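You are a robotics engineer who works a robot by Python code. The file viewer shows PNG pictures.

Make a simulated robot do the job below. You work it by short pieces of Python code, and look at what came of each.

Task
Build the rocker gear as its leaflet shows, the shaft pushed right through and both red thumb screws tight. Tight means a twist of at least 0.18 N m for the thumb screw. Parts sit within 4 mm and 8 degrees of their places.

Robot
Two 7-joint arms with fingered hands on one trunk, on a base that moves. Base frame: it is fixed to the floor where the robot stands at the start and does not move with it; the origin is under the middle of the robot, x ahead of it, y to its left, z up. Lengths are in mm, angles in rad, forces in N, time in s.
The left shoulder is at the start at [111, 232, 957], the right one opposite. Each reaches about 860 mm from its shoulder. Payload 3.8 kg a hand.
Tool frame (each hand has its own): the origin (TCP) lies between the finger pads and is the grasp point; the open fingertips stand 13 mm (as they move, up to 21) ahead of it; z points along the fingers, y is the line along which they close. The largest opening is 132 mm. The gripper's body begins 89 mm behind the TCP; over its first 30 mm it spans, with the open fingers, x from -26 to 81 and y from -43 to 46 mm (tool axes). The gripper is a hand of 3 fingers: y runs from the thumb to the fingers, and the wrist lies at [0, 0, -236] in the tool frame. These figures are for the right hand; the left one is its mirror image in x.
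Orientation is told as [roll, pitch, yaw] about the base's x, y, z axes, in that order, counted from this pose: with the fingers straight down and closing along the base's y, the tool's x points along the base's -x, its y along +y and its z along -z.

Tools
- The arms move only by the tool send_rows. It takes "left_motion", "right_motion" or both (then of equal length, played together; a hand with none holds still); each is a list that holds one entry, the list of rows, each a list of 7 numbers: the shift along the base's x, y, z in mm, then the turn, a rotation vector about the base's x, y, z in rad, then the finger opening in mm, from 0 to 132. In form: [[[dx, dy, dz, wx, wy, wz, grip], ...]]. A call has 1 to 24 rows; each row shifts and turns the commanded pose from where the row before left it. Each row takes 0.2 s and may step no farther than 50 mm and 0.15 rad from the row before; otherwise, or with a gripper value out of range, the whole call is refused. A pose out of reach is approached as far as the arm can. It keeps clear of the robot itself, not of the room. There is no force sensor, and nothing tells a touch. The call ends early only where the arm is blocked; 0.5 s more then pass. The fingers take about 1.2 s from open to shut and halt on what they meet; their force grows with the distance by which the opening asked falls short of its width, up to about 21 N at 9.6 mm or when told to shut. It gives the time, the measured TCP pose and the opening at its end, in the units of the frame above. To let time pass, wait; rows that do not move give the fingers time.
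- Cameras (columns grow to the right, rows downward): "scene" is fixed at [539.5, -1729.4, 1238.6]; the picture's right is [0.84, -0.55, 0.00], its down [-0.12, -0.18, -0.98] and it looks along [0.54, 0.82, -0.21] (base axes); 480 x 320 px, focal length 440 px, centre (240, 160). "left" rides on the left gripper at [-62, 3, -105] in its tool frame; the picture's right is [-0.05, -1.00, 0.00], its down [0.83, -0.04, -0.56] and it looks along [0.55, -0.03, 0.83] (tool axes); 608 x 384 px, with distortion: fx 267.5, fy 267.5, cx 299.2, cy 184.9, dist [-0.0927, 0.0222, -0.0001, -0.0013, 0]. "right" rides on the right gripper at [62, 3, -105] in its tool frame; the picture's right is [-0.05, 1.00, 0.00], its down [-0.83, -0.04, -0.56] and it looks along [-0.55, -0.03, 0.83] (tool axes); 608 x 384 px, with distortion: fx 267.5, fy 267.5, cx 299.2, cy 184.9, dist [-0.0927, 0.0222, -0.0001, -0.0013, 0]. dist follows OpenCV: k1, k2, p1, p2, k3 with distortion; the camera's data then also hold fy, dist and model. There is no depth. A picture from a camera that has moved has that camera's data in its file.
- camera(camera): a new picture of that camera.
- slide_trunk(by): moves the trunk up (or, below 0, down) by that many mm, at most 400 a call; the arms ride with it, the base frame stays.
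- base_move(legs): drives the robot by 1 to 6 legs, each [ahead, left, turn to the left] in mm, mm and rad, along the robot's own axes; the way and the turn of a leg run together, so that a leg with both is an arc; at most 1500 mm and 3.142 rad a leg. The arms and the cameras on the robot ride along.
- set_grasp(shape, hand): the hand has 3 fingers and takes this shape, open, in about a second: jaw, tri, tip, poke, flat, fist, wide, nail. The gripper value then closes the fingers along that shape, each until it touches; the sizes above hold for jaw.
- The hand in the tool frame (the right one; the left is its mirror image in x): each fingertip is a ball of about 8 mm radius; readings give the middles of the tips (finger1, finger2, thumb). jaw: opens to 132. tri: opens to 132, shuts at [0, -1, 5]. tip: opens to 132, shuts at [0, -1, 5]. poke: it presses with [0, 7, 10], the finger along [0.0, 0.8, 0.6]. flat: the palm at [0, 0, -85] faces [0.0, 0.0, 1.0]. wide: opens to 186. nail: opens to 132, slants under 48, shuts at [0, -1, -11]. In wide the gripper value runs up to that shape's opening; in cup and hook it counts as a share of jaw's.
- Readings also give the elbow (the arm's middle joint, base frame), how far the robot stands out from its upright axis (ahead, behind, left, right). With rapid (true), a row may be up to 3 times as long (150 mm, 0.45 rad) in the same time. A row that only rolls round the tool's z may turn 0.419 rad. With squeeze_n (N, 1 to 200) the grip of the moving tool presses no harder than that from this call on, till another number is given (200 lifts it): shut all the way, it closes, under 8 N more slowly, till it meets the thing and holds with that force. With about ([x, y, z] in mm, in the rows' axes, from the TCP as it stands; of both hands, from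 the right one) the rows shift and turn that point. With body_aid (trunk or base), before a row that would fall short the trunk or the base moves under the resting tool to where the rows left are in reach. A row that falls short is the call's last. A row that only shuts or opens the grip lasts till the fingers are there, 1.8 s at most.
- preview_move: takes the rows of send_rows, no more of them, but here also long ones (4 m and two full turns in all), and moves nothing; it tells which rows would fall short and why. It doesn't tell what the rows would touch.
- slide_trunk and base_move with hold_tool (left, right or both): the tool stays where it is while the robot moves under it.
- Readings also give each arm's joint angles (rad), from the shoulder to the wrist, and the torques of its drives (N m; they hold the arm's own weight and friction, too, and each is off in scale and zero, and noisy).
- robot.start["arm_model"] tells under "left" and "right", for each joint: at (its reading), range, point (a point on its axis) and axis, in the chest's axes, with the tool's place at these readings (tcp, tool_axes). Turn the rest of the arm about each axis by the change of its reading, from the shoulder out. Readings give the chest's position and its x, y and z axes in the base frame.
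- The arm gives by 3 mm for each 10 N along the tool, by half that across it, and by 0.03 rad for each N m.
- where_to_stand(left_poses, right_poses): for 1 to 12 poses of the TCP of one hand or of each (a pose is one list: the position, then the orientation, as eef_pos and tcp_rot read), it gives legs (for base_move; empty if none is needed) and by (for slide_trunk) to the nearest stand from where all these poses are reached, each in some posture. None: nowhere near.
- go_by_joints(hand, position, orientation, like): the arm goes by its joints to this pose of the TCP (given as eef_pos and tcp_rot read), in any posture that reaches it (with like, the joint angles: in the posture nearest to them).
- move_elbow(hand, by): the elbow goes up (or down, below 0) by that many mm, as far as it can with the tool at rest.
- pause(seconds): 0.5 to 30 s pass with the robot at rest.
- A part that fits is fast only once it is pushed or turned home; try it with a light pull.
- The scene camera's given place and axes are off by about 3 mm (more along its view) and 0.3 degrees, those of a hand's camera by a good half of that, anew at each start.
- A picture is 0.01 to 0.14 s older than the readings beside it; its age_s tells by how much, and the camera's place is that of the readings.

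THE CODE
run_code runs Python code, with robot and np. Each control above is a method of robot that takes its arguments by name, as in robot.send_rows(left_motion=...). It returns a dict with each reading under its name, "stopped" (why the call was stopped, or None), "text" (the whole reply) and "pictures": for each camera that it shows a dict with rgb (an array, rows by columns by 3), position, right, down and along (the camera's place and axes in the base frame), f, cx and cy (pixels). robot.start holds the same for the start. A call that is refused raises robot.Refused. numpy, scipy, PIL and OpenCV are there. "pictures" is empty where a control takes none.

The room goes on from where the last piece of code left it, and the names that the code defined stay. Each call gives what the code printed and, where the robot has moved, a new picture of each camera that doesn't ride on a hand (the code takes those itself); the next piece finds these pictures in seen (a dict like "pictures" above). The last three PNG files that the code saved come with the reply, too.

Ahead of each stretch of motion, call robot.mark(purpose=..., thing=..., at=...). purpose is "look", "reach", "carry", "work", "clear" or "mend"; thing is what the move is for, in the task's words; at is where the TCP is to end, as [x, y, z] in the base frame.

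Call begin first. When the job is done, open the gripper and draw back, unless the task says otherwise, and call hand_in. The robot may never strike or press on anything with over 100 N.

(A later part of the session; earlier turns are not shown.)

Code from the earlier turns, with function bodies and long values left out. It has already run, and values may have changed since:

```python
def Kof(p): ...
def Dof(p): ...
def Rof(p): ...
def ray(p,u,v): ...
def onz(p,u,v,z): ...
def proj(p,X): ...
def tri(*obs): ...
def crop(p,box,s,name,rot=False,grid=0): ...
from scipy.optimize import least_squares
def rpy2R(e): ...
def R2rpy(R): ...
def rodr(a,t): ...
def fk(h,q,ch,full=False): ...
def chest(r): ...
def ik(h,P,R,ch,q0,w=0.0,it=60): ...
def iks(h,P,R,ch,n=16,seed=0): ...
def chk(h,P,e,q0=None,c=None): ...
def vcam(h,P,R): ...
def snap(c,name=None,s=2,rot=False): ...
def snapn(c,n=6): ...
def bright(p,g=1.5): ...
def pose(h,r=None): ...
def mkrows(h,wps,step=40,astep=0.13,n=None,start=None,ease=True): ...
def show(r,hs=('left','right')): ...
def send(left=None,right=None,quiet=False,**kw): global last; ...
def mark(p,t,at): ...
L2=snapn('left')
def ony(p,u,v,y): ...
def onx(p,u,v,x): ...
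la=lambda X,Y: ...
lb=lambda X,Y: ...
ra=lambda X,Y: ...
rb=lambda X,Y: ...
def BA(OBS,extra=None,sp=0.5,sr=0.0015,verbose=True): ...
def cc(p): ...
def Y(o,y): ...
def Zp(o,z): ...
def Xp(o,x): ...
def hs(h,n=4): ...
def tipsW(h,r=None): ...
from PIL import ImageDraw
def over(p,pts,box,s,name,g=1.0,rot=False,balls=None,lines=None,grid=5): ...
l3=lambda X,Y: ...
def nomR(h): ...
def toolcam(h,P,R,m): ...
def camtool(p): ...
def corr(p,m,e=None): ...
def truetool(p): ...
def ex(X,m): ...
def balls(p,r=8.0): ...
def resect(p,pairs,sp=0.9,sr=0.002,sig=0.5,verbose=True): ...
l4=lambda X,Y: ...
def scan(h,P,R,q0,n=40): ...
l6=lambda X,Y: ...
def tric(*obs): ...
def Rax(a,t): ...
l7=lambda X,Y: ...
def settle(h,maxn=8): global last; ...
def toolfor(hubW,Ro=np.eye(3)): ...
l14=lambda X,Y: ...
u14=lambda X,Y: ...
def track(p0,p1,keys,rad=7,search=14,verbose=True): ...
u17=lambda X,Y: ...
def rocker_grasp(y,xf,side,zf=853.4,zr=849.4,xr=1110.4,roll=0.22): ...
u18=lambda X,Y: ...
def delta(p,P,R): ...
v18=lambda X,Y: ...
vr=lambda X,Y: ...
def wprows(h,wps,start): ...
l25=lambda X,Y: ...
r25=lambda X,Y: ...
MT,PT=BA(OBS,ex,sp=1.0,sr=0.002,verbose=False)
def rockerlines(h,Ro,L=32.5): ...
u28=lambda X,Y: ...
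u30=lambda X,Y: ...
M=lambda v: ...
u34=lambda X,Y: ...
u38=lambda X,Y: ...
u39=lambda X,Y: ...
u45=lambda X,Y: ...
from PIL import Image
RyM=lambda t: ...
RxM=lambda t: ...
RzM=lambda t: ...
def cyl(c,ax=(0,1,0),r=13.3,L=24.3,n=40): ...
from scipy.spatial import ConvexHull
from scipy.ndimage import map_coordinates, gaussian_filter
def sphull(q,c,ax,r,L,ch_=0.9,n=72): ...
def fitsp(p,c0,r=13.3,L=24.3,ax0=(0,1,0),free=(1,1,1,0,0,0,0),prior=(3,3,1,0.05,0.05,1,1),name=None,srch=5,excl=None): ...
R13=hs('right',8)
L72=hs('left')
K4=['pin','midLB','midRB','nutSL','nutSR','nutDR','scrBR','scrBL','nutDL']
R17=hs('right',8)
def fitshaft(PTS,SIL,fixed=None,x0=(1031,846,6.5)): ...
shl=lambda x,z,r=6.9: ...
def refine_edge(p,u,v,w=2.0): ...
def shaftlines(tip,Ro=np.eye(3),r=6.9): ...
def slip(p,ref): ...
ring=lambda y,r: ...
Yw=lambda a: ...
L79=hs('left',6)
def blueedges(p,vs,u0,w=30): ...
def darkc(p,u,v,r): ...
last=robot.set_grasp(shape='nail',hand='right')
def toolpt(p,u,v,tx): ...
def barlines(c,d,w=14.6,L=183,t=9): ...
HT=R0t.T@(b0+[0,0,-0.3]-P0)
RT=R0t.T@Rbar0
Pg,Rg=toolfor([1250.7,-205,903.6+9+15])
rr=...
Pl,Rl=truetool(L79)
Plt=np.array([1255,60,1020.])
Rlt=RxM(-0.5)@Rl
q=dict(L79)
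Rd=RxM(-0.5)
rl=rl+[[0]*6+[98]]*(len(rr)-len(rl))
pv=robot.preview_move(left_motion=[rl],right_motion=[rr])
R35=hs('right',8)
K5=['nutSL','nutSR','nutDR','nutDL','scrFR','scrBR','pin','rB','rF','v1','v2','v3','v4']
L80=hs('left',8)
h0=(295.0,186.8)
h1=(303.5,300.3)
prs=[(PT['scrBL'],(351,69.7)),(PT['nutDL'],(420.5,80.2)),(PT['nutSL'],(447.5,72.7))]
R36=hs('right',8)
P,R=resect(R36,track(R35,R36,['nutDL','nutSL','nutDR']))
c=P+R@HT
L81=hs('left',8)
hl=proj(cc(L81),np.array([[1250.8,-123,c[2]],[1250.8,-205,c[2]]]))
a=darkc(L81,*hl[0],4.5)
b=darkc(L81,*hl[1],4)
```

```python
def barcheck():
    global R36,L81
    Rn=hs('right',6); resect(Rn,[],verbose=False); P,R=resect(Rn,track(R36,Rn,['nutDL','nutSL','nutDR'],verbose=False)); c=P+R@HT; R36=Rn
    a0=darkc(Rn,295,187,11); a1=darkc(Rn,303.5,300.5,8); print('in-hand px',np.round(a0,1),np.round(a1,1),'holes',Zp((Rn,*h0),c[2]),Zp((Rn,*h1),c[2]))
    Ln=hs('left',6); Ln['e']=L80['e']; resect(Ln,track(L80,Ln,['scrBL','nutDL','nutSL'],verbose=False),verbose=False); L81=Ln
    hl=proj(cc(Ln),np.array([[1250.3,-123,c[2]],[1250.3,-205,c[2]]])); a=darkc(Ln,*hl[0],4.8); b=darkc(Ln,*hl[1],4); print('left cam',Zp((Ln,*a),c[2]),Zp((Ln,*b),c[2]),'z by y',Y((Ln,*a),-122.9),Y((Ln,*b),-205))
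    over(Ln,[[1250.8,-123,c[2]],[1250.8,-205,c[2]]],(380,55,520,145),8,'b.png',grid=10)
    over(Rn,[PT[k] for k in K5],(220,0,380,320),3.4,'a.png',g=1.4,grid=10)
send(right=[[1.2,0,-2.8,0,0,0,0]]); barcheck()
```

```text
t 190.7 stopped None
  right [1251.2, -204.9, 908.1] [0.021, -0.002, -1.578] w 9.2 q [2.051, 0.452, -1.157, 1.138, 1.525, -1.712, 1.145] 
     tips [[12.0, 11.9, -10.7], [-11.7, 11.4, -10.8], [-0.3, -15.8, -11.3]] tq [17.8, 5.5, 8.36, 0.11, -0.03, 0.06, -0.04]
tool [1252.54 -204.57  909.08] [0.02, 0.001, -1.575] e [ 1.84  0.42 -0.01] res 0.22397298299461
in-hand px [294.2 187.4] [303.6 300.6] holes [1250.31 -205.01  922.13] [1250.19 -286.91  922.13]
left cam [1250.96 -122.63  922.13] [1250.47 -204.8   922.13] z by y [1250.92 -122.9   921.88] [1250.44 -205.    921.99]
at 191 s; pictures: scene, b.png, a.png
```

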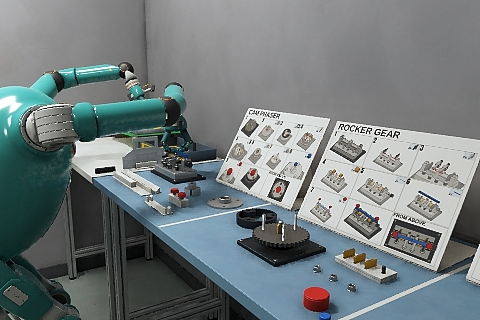

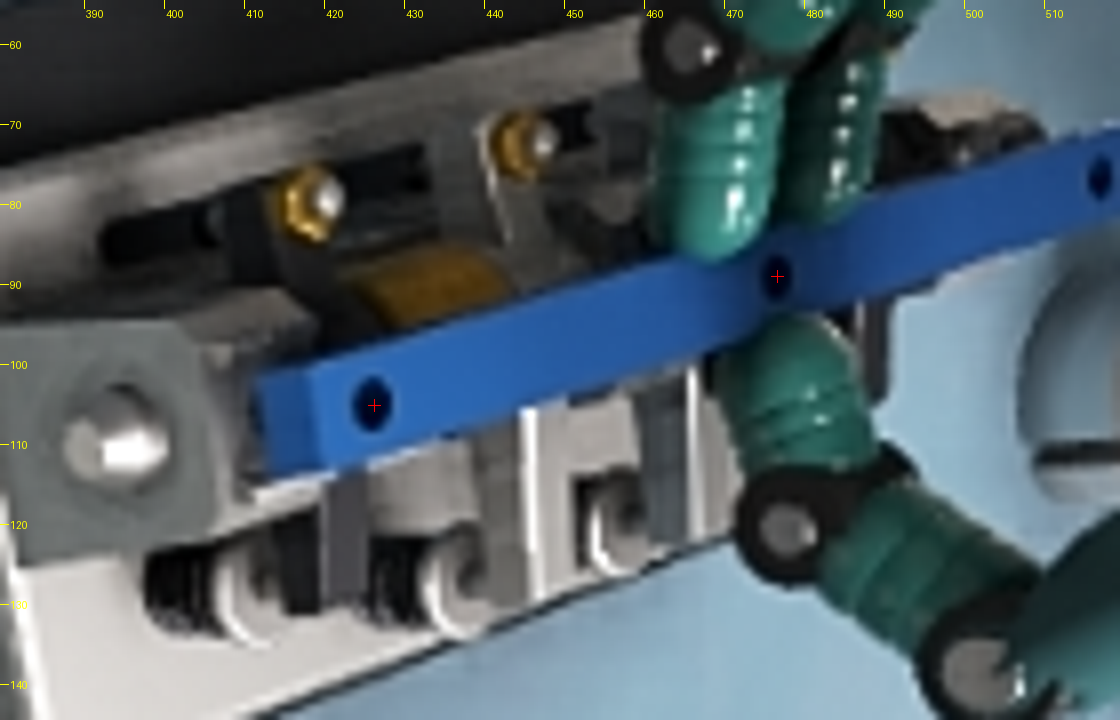

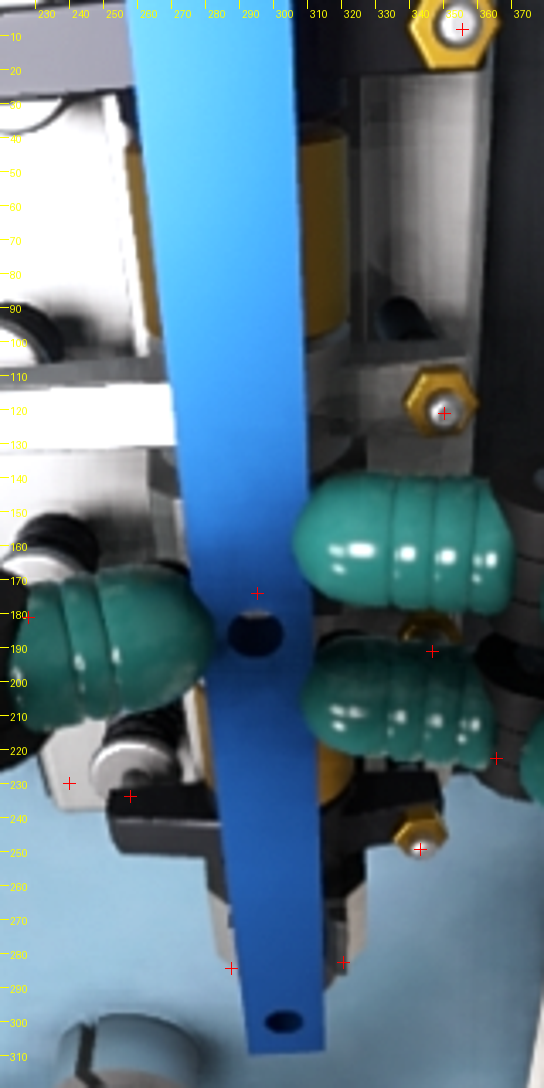

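```python
send(right=[[0.1,0,-3.5,0,0,0,0],[0,0,-3.5,0,0,0,0],[0,0,-2.2,0,0,0,0]]); barcheck()
over(R36,None,(260,160,360,320),6.5,'c.png',g=1.5,grid=10)
```

```text
t 191.9 stopped None
  right [1251.2, -202.9, 899.7] [0.021, -0.002, -1.576] w 9.2 q [2.035, 0.45, -1.162, 1.141, 1.515, -1.702, 1.145] 
     tips [[12.0, 11.9, -10.7], [-11.7, 11.4, -10.8], [-0.5, -14.9, -12.1]] tq [17.63, 5.41, 8.04, 0.33, 0.17, -0.26, -0.01]
tool [1252.66 -204.7   900.14] [0.018, 0.001, -1.574] e [ 1.23  0.79 -0.06] res 0.14631250510103655
in-hand px [293.8 188.1] [304.7 300.7] holes [1250.44 -205.14  913.19] [1250.38 -287.02  913.19]
left cam [1251.03 -122.43  913.19] [1249.14 -205.21  913.19] z by y [1250.96 -122.9   912.74] [1249.16 -205.    913.34]
at 192 s; pictures: scene, b.png, a.png, c.png
```

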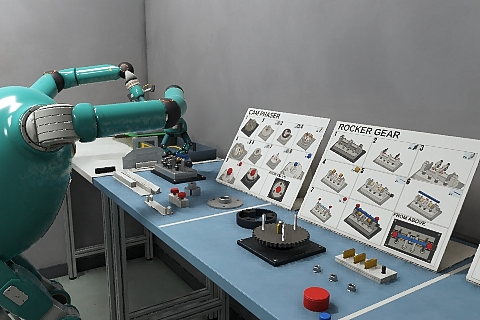

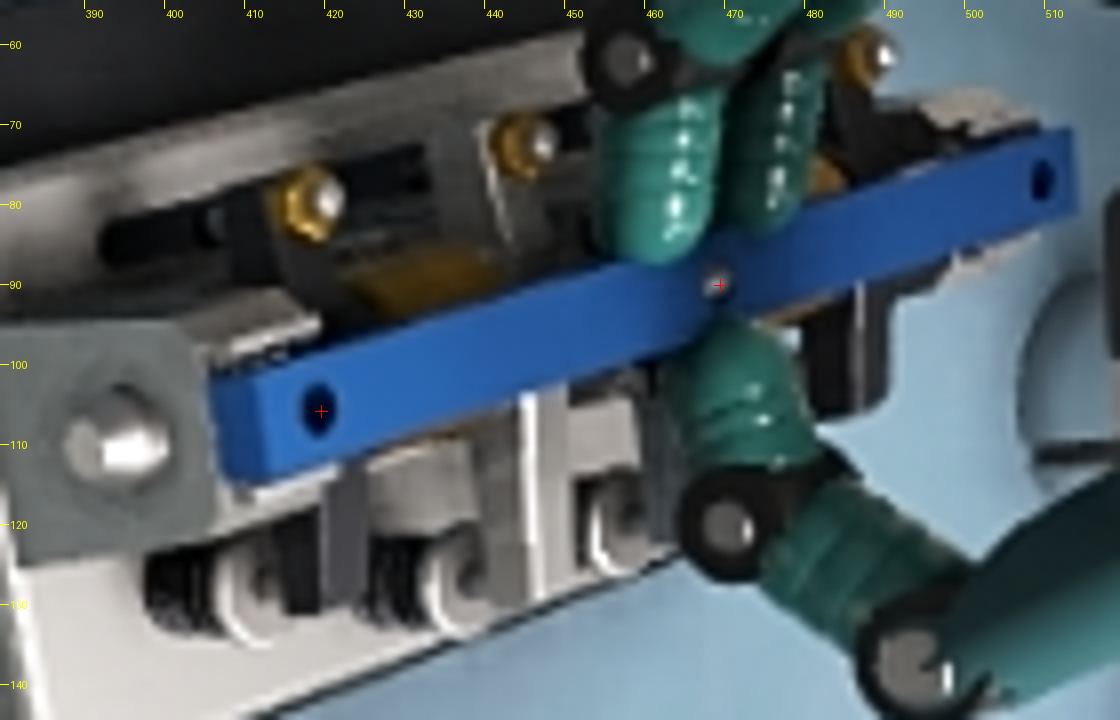

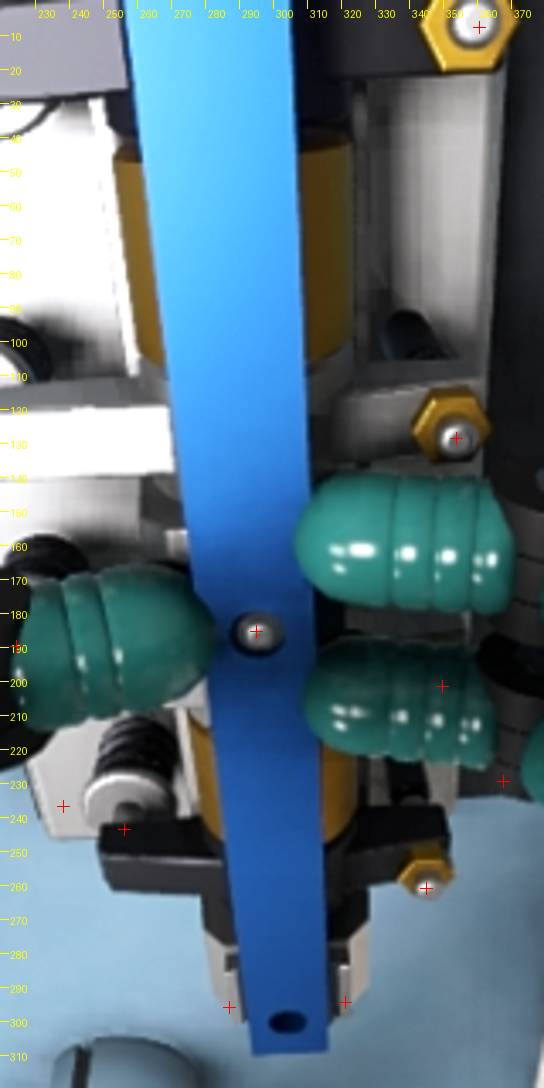

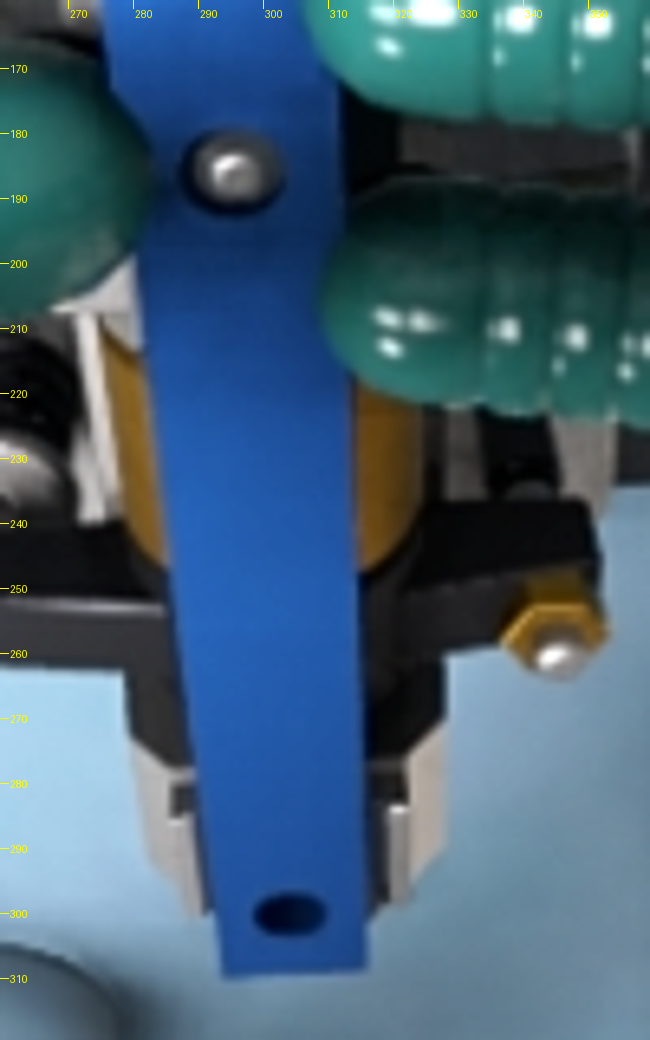

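```python
mark('clear','blue bar',[1250,-210,930])
send(right=[[0,0,-0.5,0,0,0,22],[0,0,0.5,0,0,0,26]],quiet=True); print(last['right_width'],last['right_fingertips'])
P,R=truetool(R36)
Pk=np.array([1102,-504,860.6]); YK=0.7
rows=mkrows('right',[(P+[0,0,14],R,30,8),((1240,-225,940),Yw(-1.4),50,22),((1165,-380,945),Yw(-0.4),100),((1110,-490,920),Yw(0.55),130),(Pk+[0,0,45],Yw(YK),132,16)],start=(P,R),astep=0.147)
print(len(rows)); pv=robot.preview_move(right_motion=[rows]); print(pv['text'][:200]); assert 'every row' in pv['text']
mark('reach','thumb screw',[1102,-504,861])
send(right=rows)
last=robot.set_grasp(shape='jaw',hand='right'); print(last['right_width'])
R37=hs('right',8); resect(R37,[])
over(R37,[Pk,Pk+[0,-51,0]],(150,20,470,260),3.8,'a.png',g=1.3,grid=10)
L82=hs('left',8); L82['e']=L80['e']; resect(L82,track(L80,L82,['scrBL','nutDL','nutSL']))
over(L82,[[1250.8,-122.8,912.8],[1250.8,-205,912.8],[1250.8,-287.1,912.8]],(380,50,530,145),8,'b.png',grid=10)
for i in range(4):
    r=robot.camera(camera='scene'); print(r.get('time'),r.get('right_joint torques'))
```

```text
24.2 [[11.9, 21.1, -10.4], [-12.2, 21.2, -8.7], [-0.1, -21.9, -12.0]]
19
every row is in reach
right fingertips at the last pose, as now bent (base frame): [[1077.0, -495.0, 914.0], [1095.0, -480.0, 914.0], [1113.0, -521.0, 916.0]]
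t 197.7 stopped None
  right [1100.8, -506.3, 903.7] [-0.005, -0.004, 0.701] w 132.2 q [1.616, 1.504, -0.918, 2.211, 1.742, -1.634, -1.133] 
     tips [[12.0, 73.6, 5.4], [-12.1, 74.1, 4.4], [-0.1, -75.4, 4.0]] tq [9.51, 7.54, 8.85, -0.49, 0.01, 0.03, 0.0]
132.2
tool [1100.78 -505.37  905.16] [-0.004, -0.002, 0.699] e [ 0.05 -0.18 -0.48] res 0
tracked [('scrBL', [0.0, 0.1]), ('nutDL', [0.1, 0.2]), ('nutSL', [0.3, 0.2])]
tool [1255.72   61.52 1016.24] [-0.391, -0.386, -0.174] e [0.22 0.15 0.24] res 0.12871082455363592
None None
None None
None None
None None
at 199 s; pictures: scene, a.png, b.png
```

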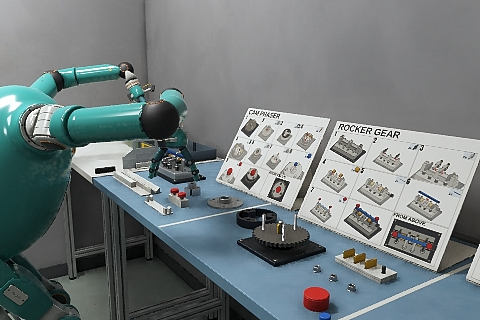

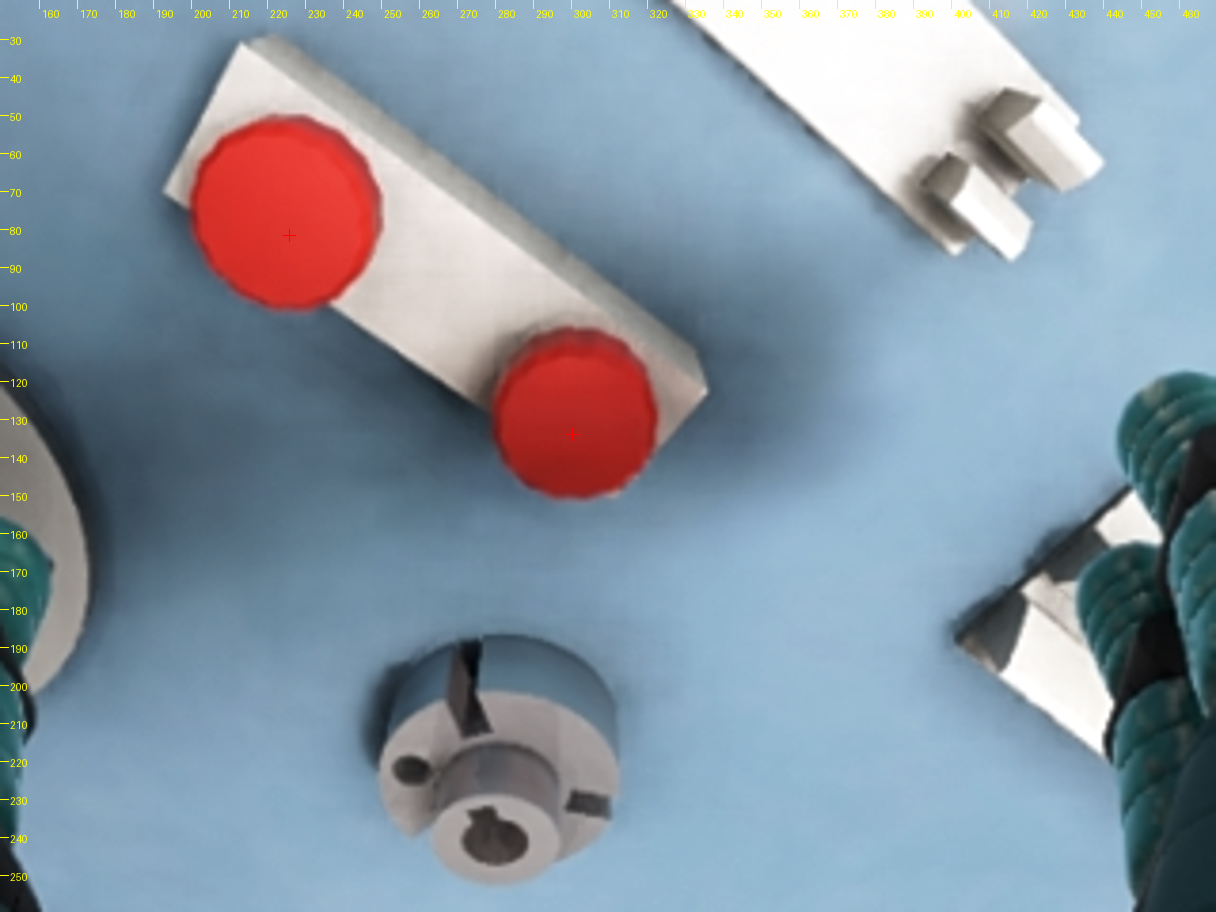

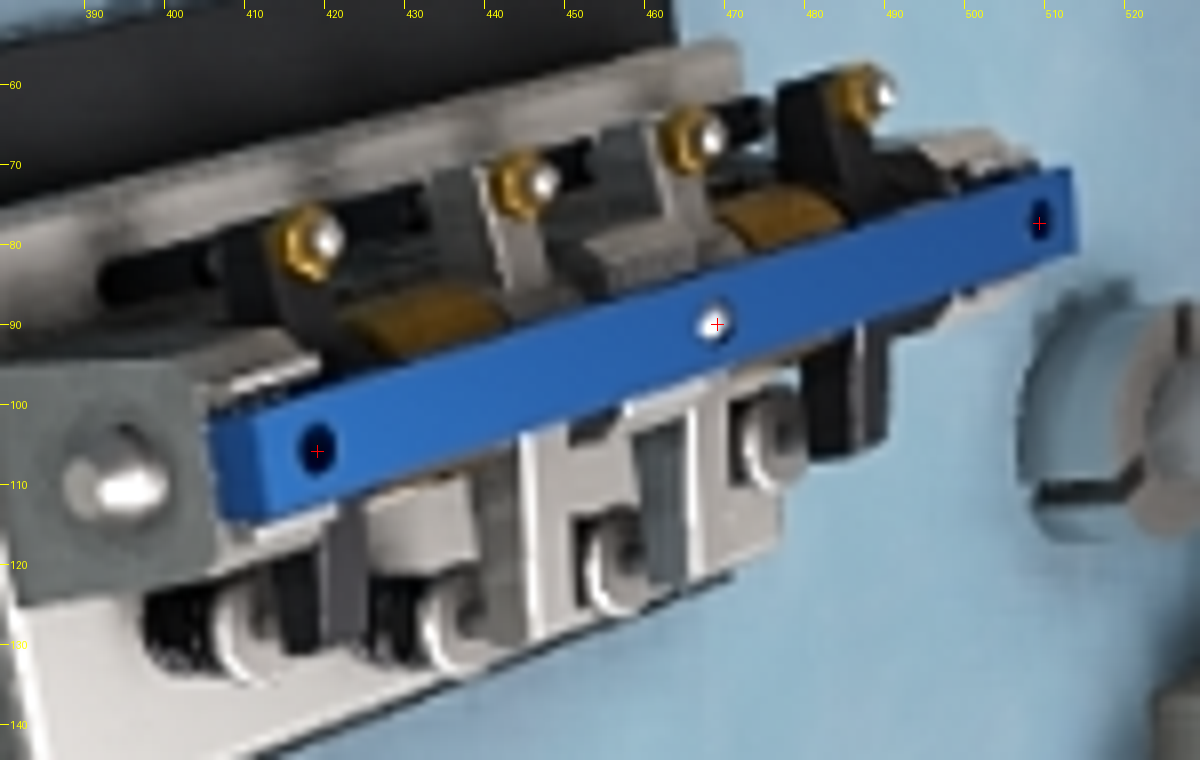

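```python
def khull(q,c,r,h,ax=(0,0,1),ch_=0.8):
    ax=np.array(ax,float); ax/=np.linalg.norm(ax); cen=np.array(c)-ax*h/2
    pts=np.vstack(cyl(cen,ax,r-ch_,h,60)+cyl(cen,ax,r,h-2*ch_,60)); uv=proj(q,pts); H=ConvexHull(uv); return uv[H.vertices],H.equations
def kedges(p,c,r,h,srch=6,ax=(0,0,1)):
    q=cc(p); im=p['rgb'].astype(float); m=gaussian_filter((im[...,0]-im[...,1])/(im[...,0]+im[...,1]+30),0.5); teal=(im[...,1]-im[...,0])/(im[...,1]+im[...,0]+30)-0.8*np.clip((im[...,2]-im[...,1])/(im[...,2]+im[...,1]+30),0,1)*2
    hv,eq=khull(q,c,r,h,ax); hv=np.vstack([hv,hv[:1]]); s=np.r_[0,np.cumsum(np.linalg.norm(np.diff(hv,axis=0),axis=1))]; t=np.arange(0,s[-1],2.0)
    P_=np.c_[np.interp(t,s,hv[:,0]),np.interp(t,s,hv[:,1])]; N=eq[np.argmax(P_@eq[:,:2].T+eq[:,2],1),:2]; E=[]; d=np.arange(-srch,srch+.01,0.25)
    for a,n_ in zip(P_,N):
        S=a+np.outer(d,n_)-0.5
        if S.min()<1 or S[:,1].max()>382 or S[:,0].max()>606: continue
        v=map_coordinates(m,[S[:,1],S[:,0]],order=1); tl=map_coordinates(teal,[S[:,1],S[:,0]],order=1)
        if v[0]-v[-1]<0.25 or tl.max()>0.17: continue
        th=(v[0]+v[-1])/2; k=np.where(v<th)[0][0]
        E.append(a+n_*(d[k-1]+0.25*(v[k-1]-th)/(v[k-1]-v[k])))
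    return np.array(E).reshape(-1,2)
def fitknob(ps,c0,r=13.5,h=11,free=(1,1,1,1,1),name=None,srch=7,ax=(0,0,1)):
    x=np.r_[c0,r,h].astype(float); x0=x.copy(); fr=np.array(free,bool); pri=np.array([5,5,4,2,3.])
    for it in range(3):
        Es=[kedges(p,x[:3],x[3],x[4],srch if it==0 else 3.5,ax) for p in ps]
        def f(y):
            z=x.copy(); z[fr]=y; res=[]
            for p,E in zip(ps,Es):
                if len(E): _,eq=khull(cc(p),z[:3],z[3],z[4],ax); res.append((E@eq[:,:2].T+eq[:,2]).max(1))
            return np.concatenate(res+[((z-x0)/pri)[fr]])
        so=least_squares(f,x[fr],loss='soft_l1',f_scale=0.7); x[fr]=so.x
    print('knob',x.round(2),[len(E) for E in Es],'rms %.2f'%np.sqrt(np.mean(so.fun**2)))
    if name:
        p=ps[0]; hv,_=khull(cc(p),x[:3],x[3],x[4],ax); u,v=hv.mean(0); box=(int(u-90),max(int(v-70),0),int(u+90),int(v+70)); s=6
        crop(p,box,s,name,grid=10); I=Image.open(name); D=ImageDraw.Draw(I); D.line([tuple(a) for a in (np.vstack([hv,hv[:1]])-box[:2])*s],fill=(0,255,0))
        for a in (Es[0]-box[:2])*s: D.ellipse([a[0]-2,a[1]-2,a[0]+2,a[1]+2],fill=(0,0,255))
        I.save(name)
    return x
resect(R37,[(PT['sA'],(150+1011/3.8,20+261/3.8)),(PT['sC'],(150+957/3.8,20+256/3.8)),(PT['hub'],(280.4,241.3))])
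k1=fitknob([R37,R13],(1101,-504,860.6),name='a.png')
k2=fitknob([R37,R17,L2],(1100,-557,860.6),name='b.png')
over(R13,None,(440,0,540,60),11,'c.png',g=1.6,grid=10)
```

```text
tool [1101.49 -505.03  906.05] [-0.004, -0.003, 0.697] e [0.76 0.16 0.4 ] res 0.5433850238488276
knob [1101.21 -504.33  863.23   12.74   11.12] [70, 64] rms 0.43
knob [1100.85 -556.57  863.95   12.64   10.6 ] [79, 81, 32] rms 0.51
at 199 s; pictures: a.png, b.png, c.png
```

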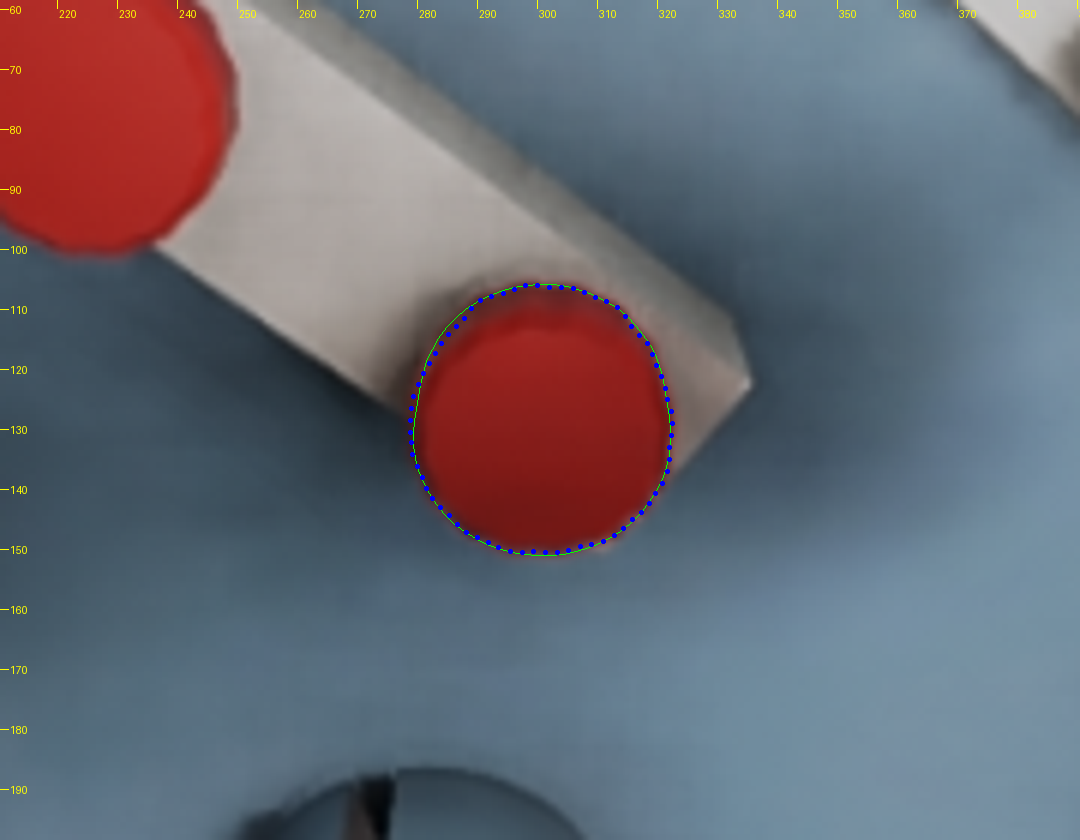

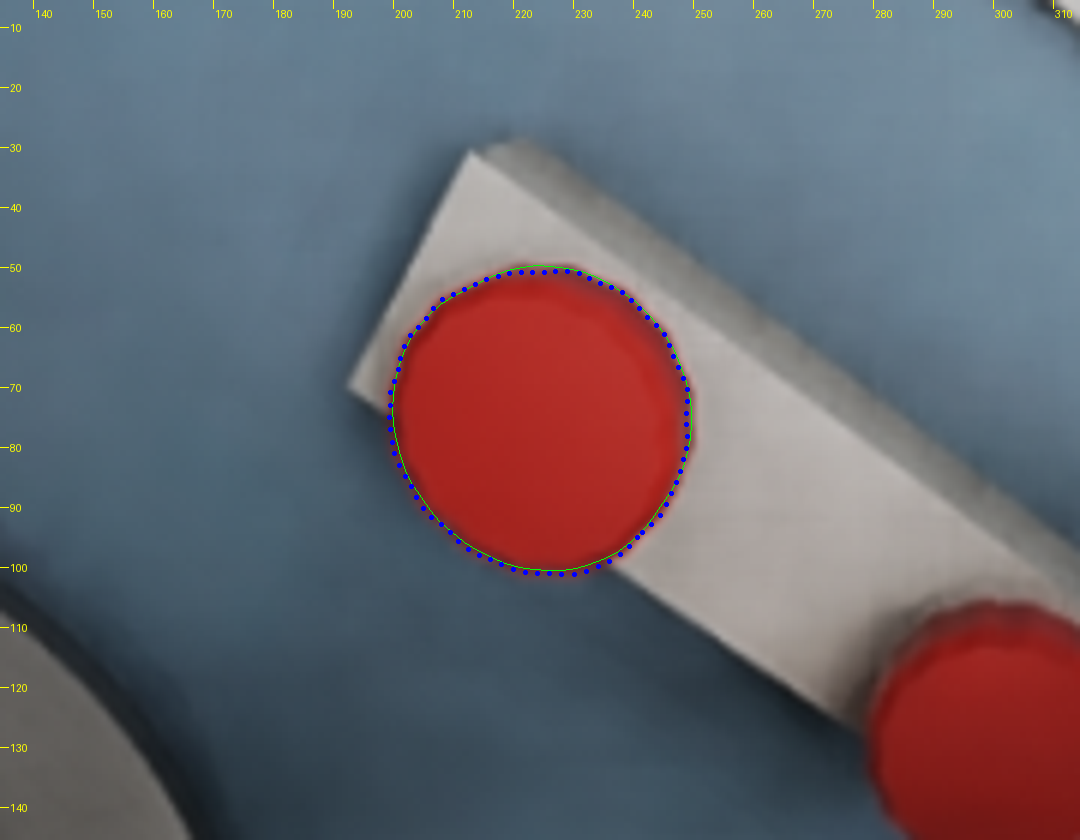

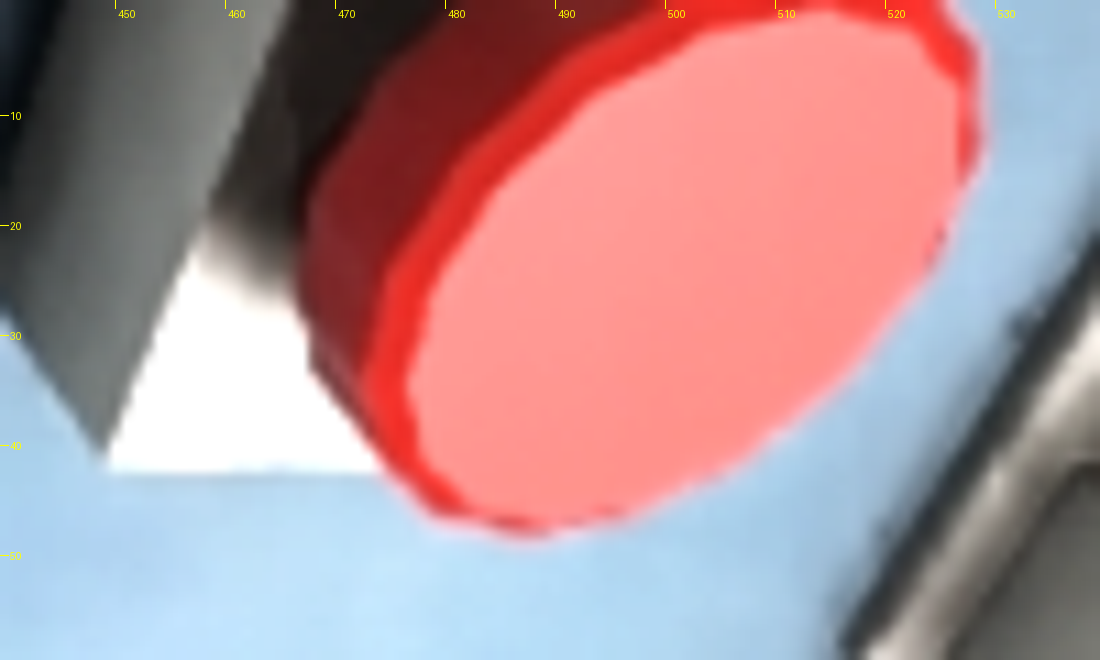

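```python
P,R=truetool(R37); Pk=np.array([k1[0],k1[1],862.0])
mark('reach','thumb screw',Pk.round().tolist())
send(right=mkrows('right',[(Pk+[0,0,22],Yw(YK),60,9),(Pk+[0,0,6],Yw(YK),40,8)],start=(P,R))+[[0,0,0,0,0,0,40]])
R38=hs('right',6); P,R=resect(R38,[])
k=fitknob([R38],(k1[0],k1[1],863.4),r=12.7,h=11,free=(1,1,0,1,1))
kk=fitknob([R38],(k2[0],k2[1],863.4),r=12.7,h=11,free=(1,1,0,1,0))
print('rel',k[:3]-P)
over(R38,[PT['hub']],(150,20,470,300),3.6,'a.png',g=1.3,grid=10,balls=balls(R38),lines=cyl(k[:3]-[0,0,5.5],(0,0,1),12.7,11))
```

```text
t 200.4 stopped None
  right [1100.6, -501.8, 866.0] [0.005, 0.0, 0.7] w 45.0 q [1.538, 1.478, -0.955, 2.224, 1.653, -1.566, -1.124] 
     tips [[11.6, 28.8, 6.1], [-12.4, 28.6, 6.3], [0.0, -34.0, 5.3]] tq [9.6, 8.16, 8.53, -0.44, 0.0, -0.04, -0.01]
tool [1099.43 -502.61  866.34] [0.005, -0.003, 0.7] e [ 0.48  0.33 -0.14] res 0
knob [1099.42 -504.33  863.4    12.75   10.27] [88] rms 0.41
knob [1099.93 -556.25  863.4    12.74   11.  ] [104] rms 0.40
rel [-0.01 -1.72 -2.94]
at 200 s; pictures: scene, a.png
```

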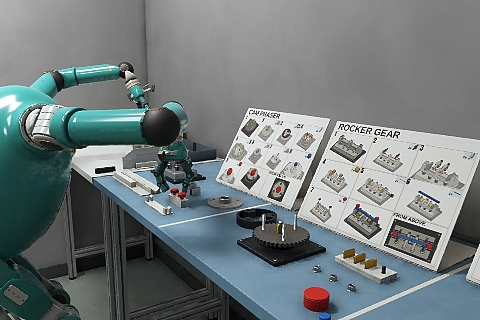

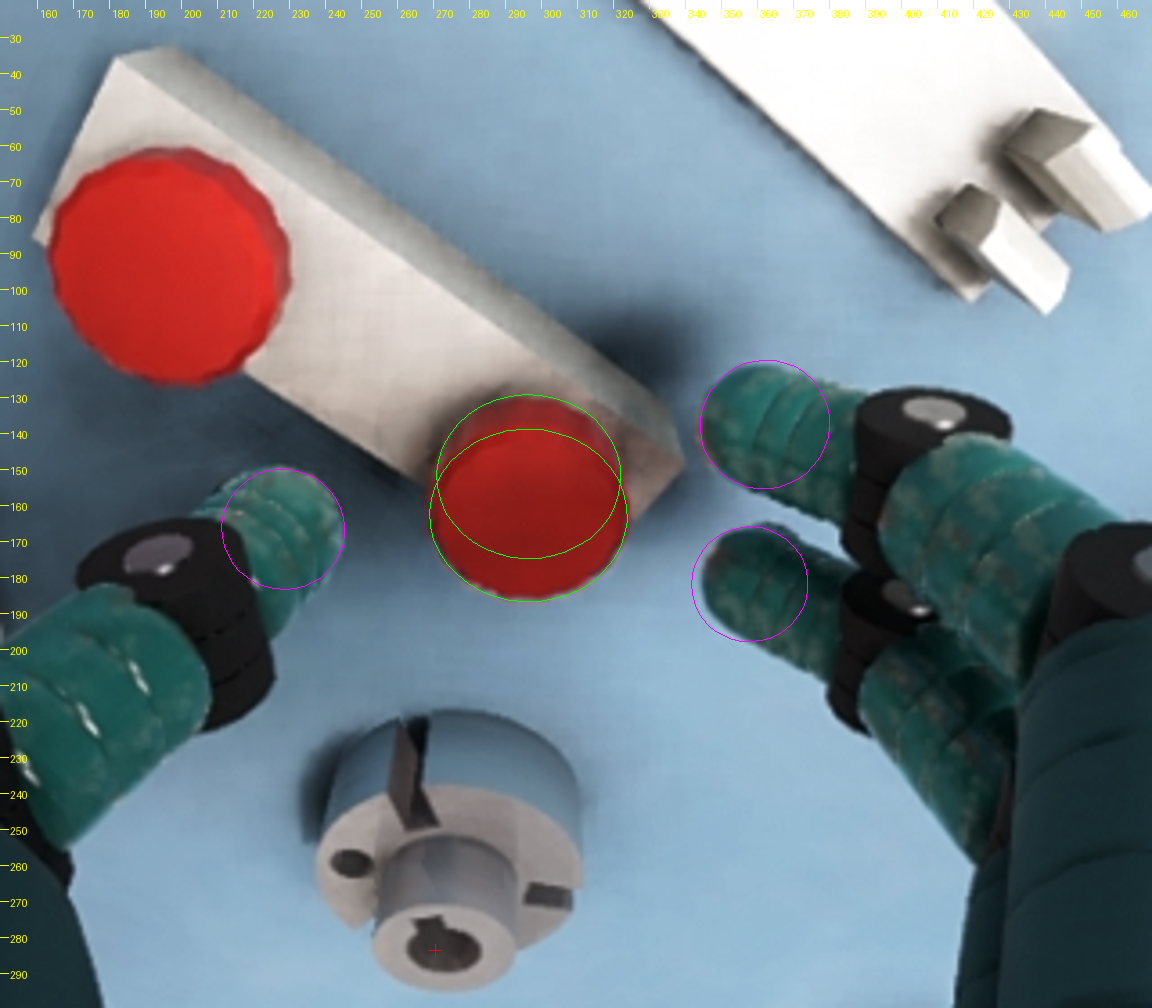

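```python
send(right=[[0,-1.3,-4.3,-0.003,-0.003,0,32],[0,0,0,0,0,0,30]],quiet=True)
R39=hs('right',4); P,R=resect(R39,[]); k=fitknob([R39],(k[0],k[1],863.4),r=12.7,h=10.5,free=(1,1,0,1,0)); print('rel',k[:3]-P,'tool',R.T@(k[:3]-P))
if np.linalg.norm((k[:3]-P)[:2])<1.8 and -0.5<k[2]-P[2]<3:
    send(right=[[0,0,0,0,0,0,0]],squeeze_n=12); settle('right')
R40=hs('right',6); P,R=resect(R40,[]); k=fitknob([R40],(k[0],k[1],863.4),r=12.7,h=10.5,free=(1,1,0,0,0)); print('rel',k[:3]-P,'tool',R.T@(k[:3]-P))
over(R40,None,(220,90,400,230),6,'a.png',g=1.4,grid=10,balls=balls(R40),lines=cyl(k[:3]-[0,0,5.25],(0,0,1),12.7,10.5))
Sy=snapn('scene',10); crop(Sy,(155,170,205,210),20,'c.png',grid=5)
```

```text
tool [1100.02 -504.77  862.37] [-0.005, -0.004, 0.7] e [ 0.03 -0.05  0.09] res 0
knob [1099.31 -504.57  863.4    12.61   10.5 ] [89] rms 0.41
rel [-0.72  0.2   1.03] tool [ 0.42  0.61 -1.03]
t 202.9 stopped None
  right [1100.2, -504.9, 862.6] [-0.003, -0.006, 0.699] w 17.4 q [1.529, 1.482, -0.956, 2.229, 1.637, -1.559, -1.124] 
     tips [[11.7, 15.6, 5.6], [-12.6, 16.3, 5.4], [-0.8, -17.3, 3.8]] tq [9.5, 8.35, 8.58, -0.24, -0.01, -0.02, -0.01]
    203.4 17.4 [[11.7, 15.6, 5.6], [-12.6, 16.3, 5.4], [-0.8, -17.3, 3.8]]
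tool [1100.01 -504.76  862.3 ] [-0.004, -0.004, 0.7] e [ 0.04 -0.06  0.12] res 0
knob [1098.89 -503.25  863.4    12.7    10.5 ] [59] rms 0.54
rel [-1.12  1.51  1.1 ] tool [-0.12  1.87 -1.11]
at 203 s; pictures: scene, a.png, c.png
```

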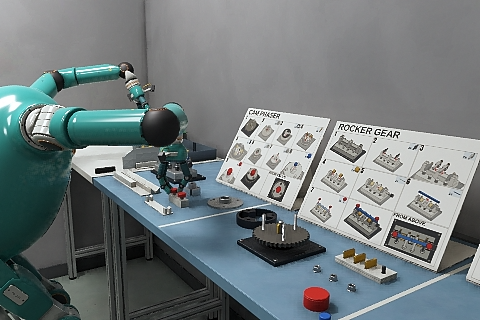

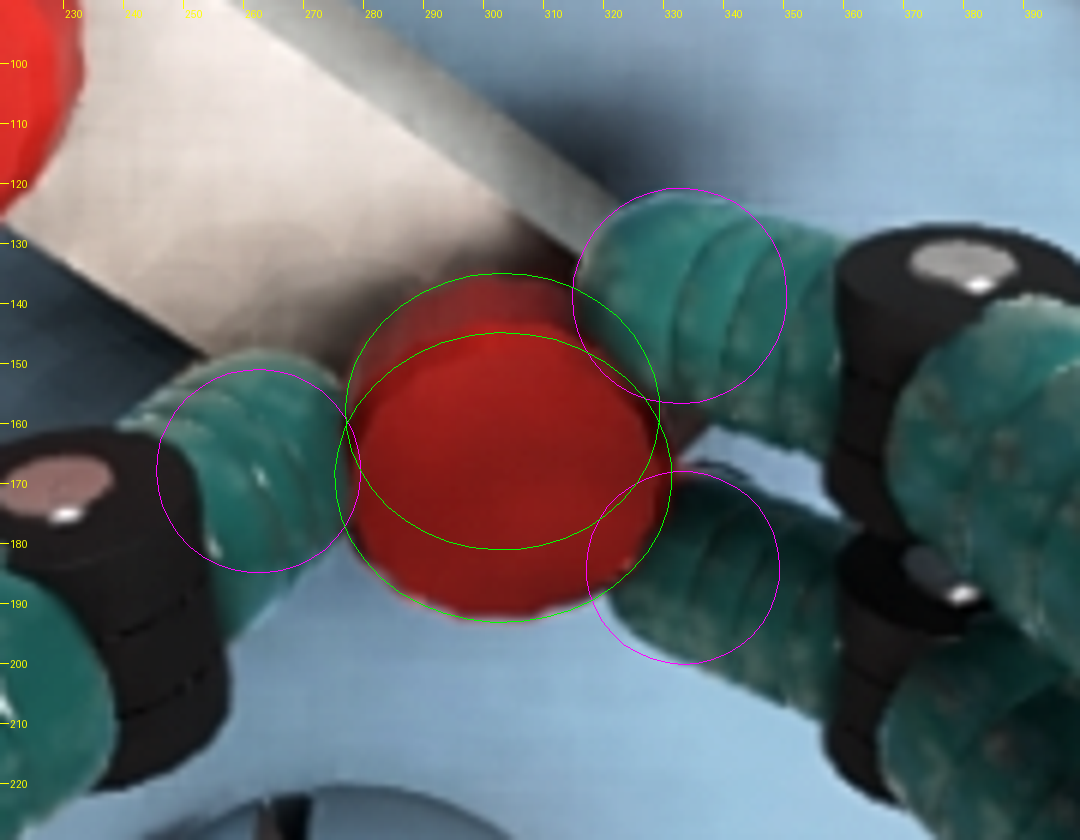

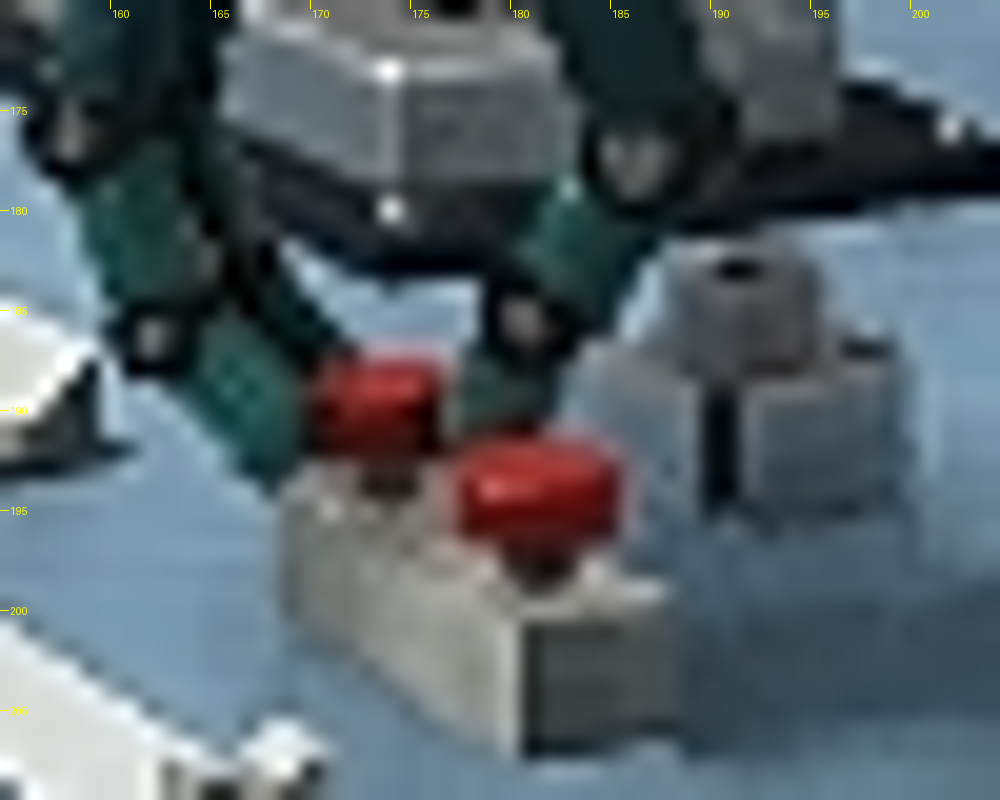

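```python
HT=R.T@(k[:3]-P); RT=R.T.copy(); P0=P.copy()
qR=np.array(last['right_joint angles']); ch=chest(last)
q=qR
for P_,y_ in (((1150,-380,975),1.2),((1220,-220,980),1.9),((1251,-123,965),2.3),((1251,-123,930),2.3),((1251,-123,930),0.8),((1251,-123,930),-0.8),((1251,-123,930),-2.2),((1251,-123,930),-3.3)): q=chk('right',P_,[0,0,y_],q)
Y0=2.3; Rg=Yw(Y0); Pg=np.array([1250.8,-122.8,965])-Rg@HT
rows=[[0,0,5,0,0,0,0],[0,0,10,0,0,0,0],[0,0,14,0,0,0,0]]+mkrows('right',[((1104,-498,925),None,0,24),((1160,-370,975),Yw(1.3),0),((1225,-190,982),Yw(2.1),0),(Pg+[-4,-12,12],Rg,0,25),(Pg,Rg,0,11)],start=(P0+[0,0,29],R),step=42,astep=0.145)
print(len(rows)); pv=robot.preview_move(right_motion=[rows]); print(pv['text'][:300])
```

```text
right [1150 -380  975] [ 2.22  1.15 -1.38  1.9   1.91 -1.6  -1.51] err 0.0 margin 0.41 [1032.99 -654.71 1194.22]
right [1220 -220  980] [ 2.27  0.59 -1.36  1.26  1.84 -1.66 -2.28] err 0.0 margin 0.34 [1085.09 -484.62 1181.3 ]
right [1251 -123  965] [ 2.29  0.14 -1.26  0.57  1.67 -1.73 -2.91] err 0.0 margin 0.09 [1057.79 -345.92 1152.03]
right [1251 -123  930] [ 2.23  0.16 -1.29  0.65  1.66 -1.67 -2.87] err 0.0 margin 0.13 [1065.63 -355.45 1133.82]
right [1251 -123  930] [ 2.24  0.16 -1.33  0.65  1.7  -1.66 -1.38] err 0.0 margin 0.35 [1065.17 -355.5  1137.  ]
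right [1251 -123  930] [ 2.24  0.16 -1.33  0.65  1.7  -1.66  0.22] err 0.0 margin 0.35 [1065.17 -355.55 1137.13]
right [1251 -123  930] [ 2.24  0.16 -1.33  0.65  1.71 -1.65  1.62] err 0.0 margin 0.35 [1065.13 -355.56 1137.42]
right [1251 -123  930] [ 2.27  0.16 -1.39  0.65  1.77 -1.63  2.72] err 0.0 margin 0.28 [1064.22 -355.38 1142.43]
20
every row is in reach
right fingertips at the last pose, as now bent (base frame): [[1248.0, -140.0, 958.0], [1231.0, -123.0, 958.0], [1264.0, -109.0, 959.0]]
at 203 s; pictures: scene
```

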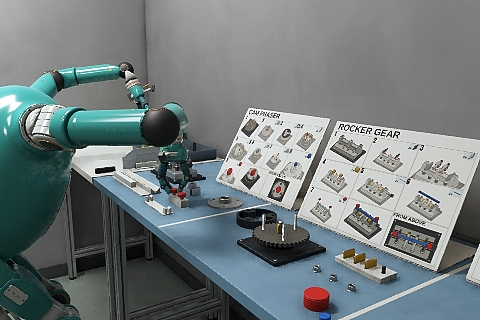

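```python
Y0=2.15; Rg=Yw(Y0); Pg=np.array([1250.8,-122.8,965])-Rg@HT
mark('carry','thumb screw',Pg.round().tolist())
send(right=[[0,0,5,0,0,0,0],[0,0,10,0,0,0,0],[0,0,14,0,0,0,0]],quiet=True); print(last['right_width'],last['right_fingertips'])
R41=hs('right',2); P,R=resect(R41,[]); k=fitknob([R41],P+R@HT,r=12.7,h=10.5,free=(1,1,0,1,0)); print(k[:3]-(P+R@HT))
Sy=snapn('scene',6); crop(Sy,(155,165,205,205),20,'c.png',grid=5)
if 15<last['right_width']<20 and np.linalg.norm(k[:3]-(P+R@HT))<2:
    send(right=mkrows('right',[((1104,-498,925),None,0,24),((1160,-370,975),Yw(1.25),0),((1225,-190,982),Yw(1.95),0),(Pg+[-4,-12,12],Rg,0,25),(Pg,Rg,0,11)],start=(P0+[0,0,29],R),step=42,astep=0.145))
R42=hs('right',8); P,R=resect(R42,[]); print('knob',P+R@HT)
over(R42,[PT[k_] for k_ in K5+['scrBL']]+[[1250.8,-122.8,912.8]],(130,0,470,260),3.5,'a.png',g=1.3,grid=10)
L83=hs('left',8); L83['e']=L80['e']; resect(L83,track(L82,L83,['scrBL','nutDL','nutSL']))
c=P+R@HT
over(L83,[[1250.8,-122.8,912.8]]+[c-[0,0,d] for d in (0,20,40)],(390,55,520,145),9,'b.png',g=1.2,grid=10)
```

```text
17.4 [[11.7, 15.6, 5.6], [-12.6, 16.3, 5.4], [-0.8, -17.3, 3.8]]
tool [1099.57 -505.36  891.2 ] [-0.005, -0.001, 0.701] e [-0.36  0.27  0.12] res 0
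knob [1098.63 -503.88  892.3    12.65   10.5 ] [58] rms 0.38
[ 0.18 -0.04  0.  ]
t 208.0 stopped None
  right [1249.2, -121.6, 964.1] [0.004, 0.002, 2.15] w 17.3 q [2.281, 0.126, -1.18, 0.567, 1.592, -1.761, -2.761] 
     tips [[11.7, 15.6, 5.6], [-12.6, 16.3, 5.4], [-0.8, -17.3, 3.8]] tq [17.6, 9.15, 5.14, 0.28, -0.11, 0.08, 0.02]
tool [1249.07 -122.16  964.33] [0.003, 0.004, 2.149] e [ 0.05  0.23 -0.09] res 0
knob [1247.43 -123.07  965.44]
tracked [('scrBL', [-0.0, 0.1]), ('nutDL', [0.1, -0.1]), ('nutSL', [0.2, -0.3])]
tool [1255.53   61.83 1016.14] [-0.391, -0.386, -0.174] e [0.03 0.17 0.23] res 0.22533327981146556
at 208 s; pictures: scene, c.png, a.png, b.png
```

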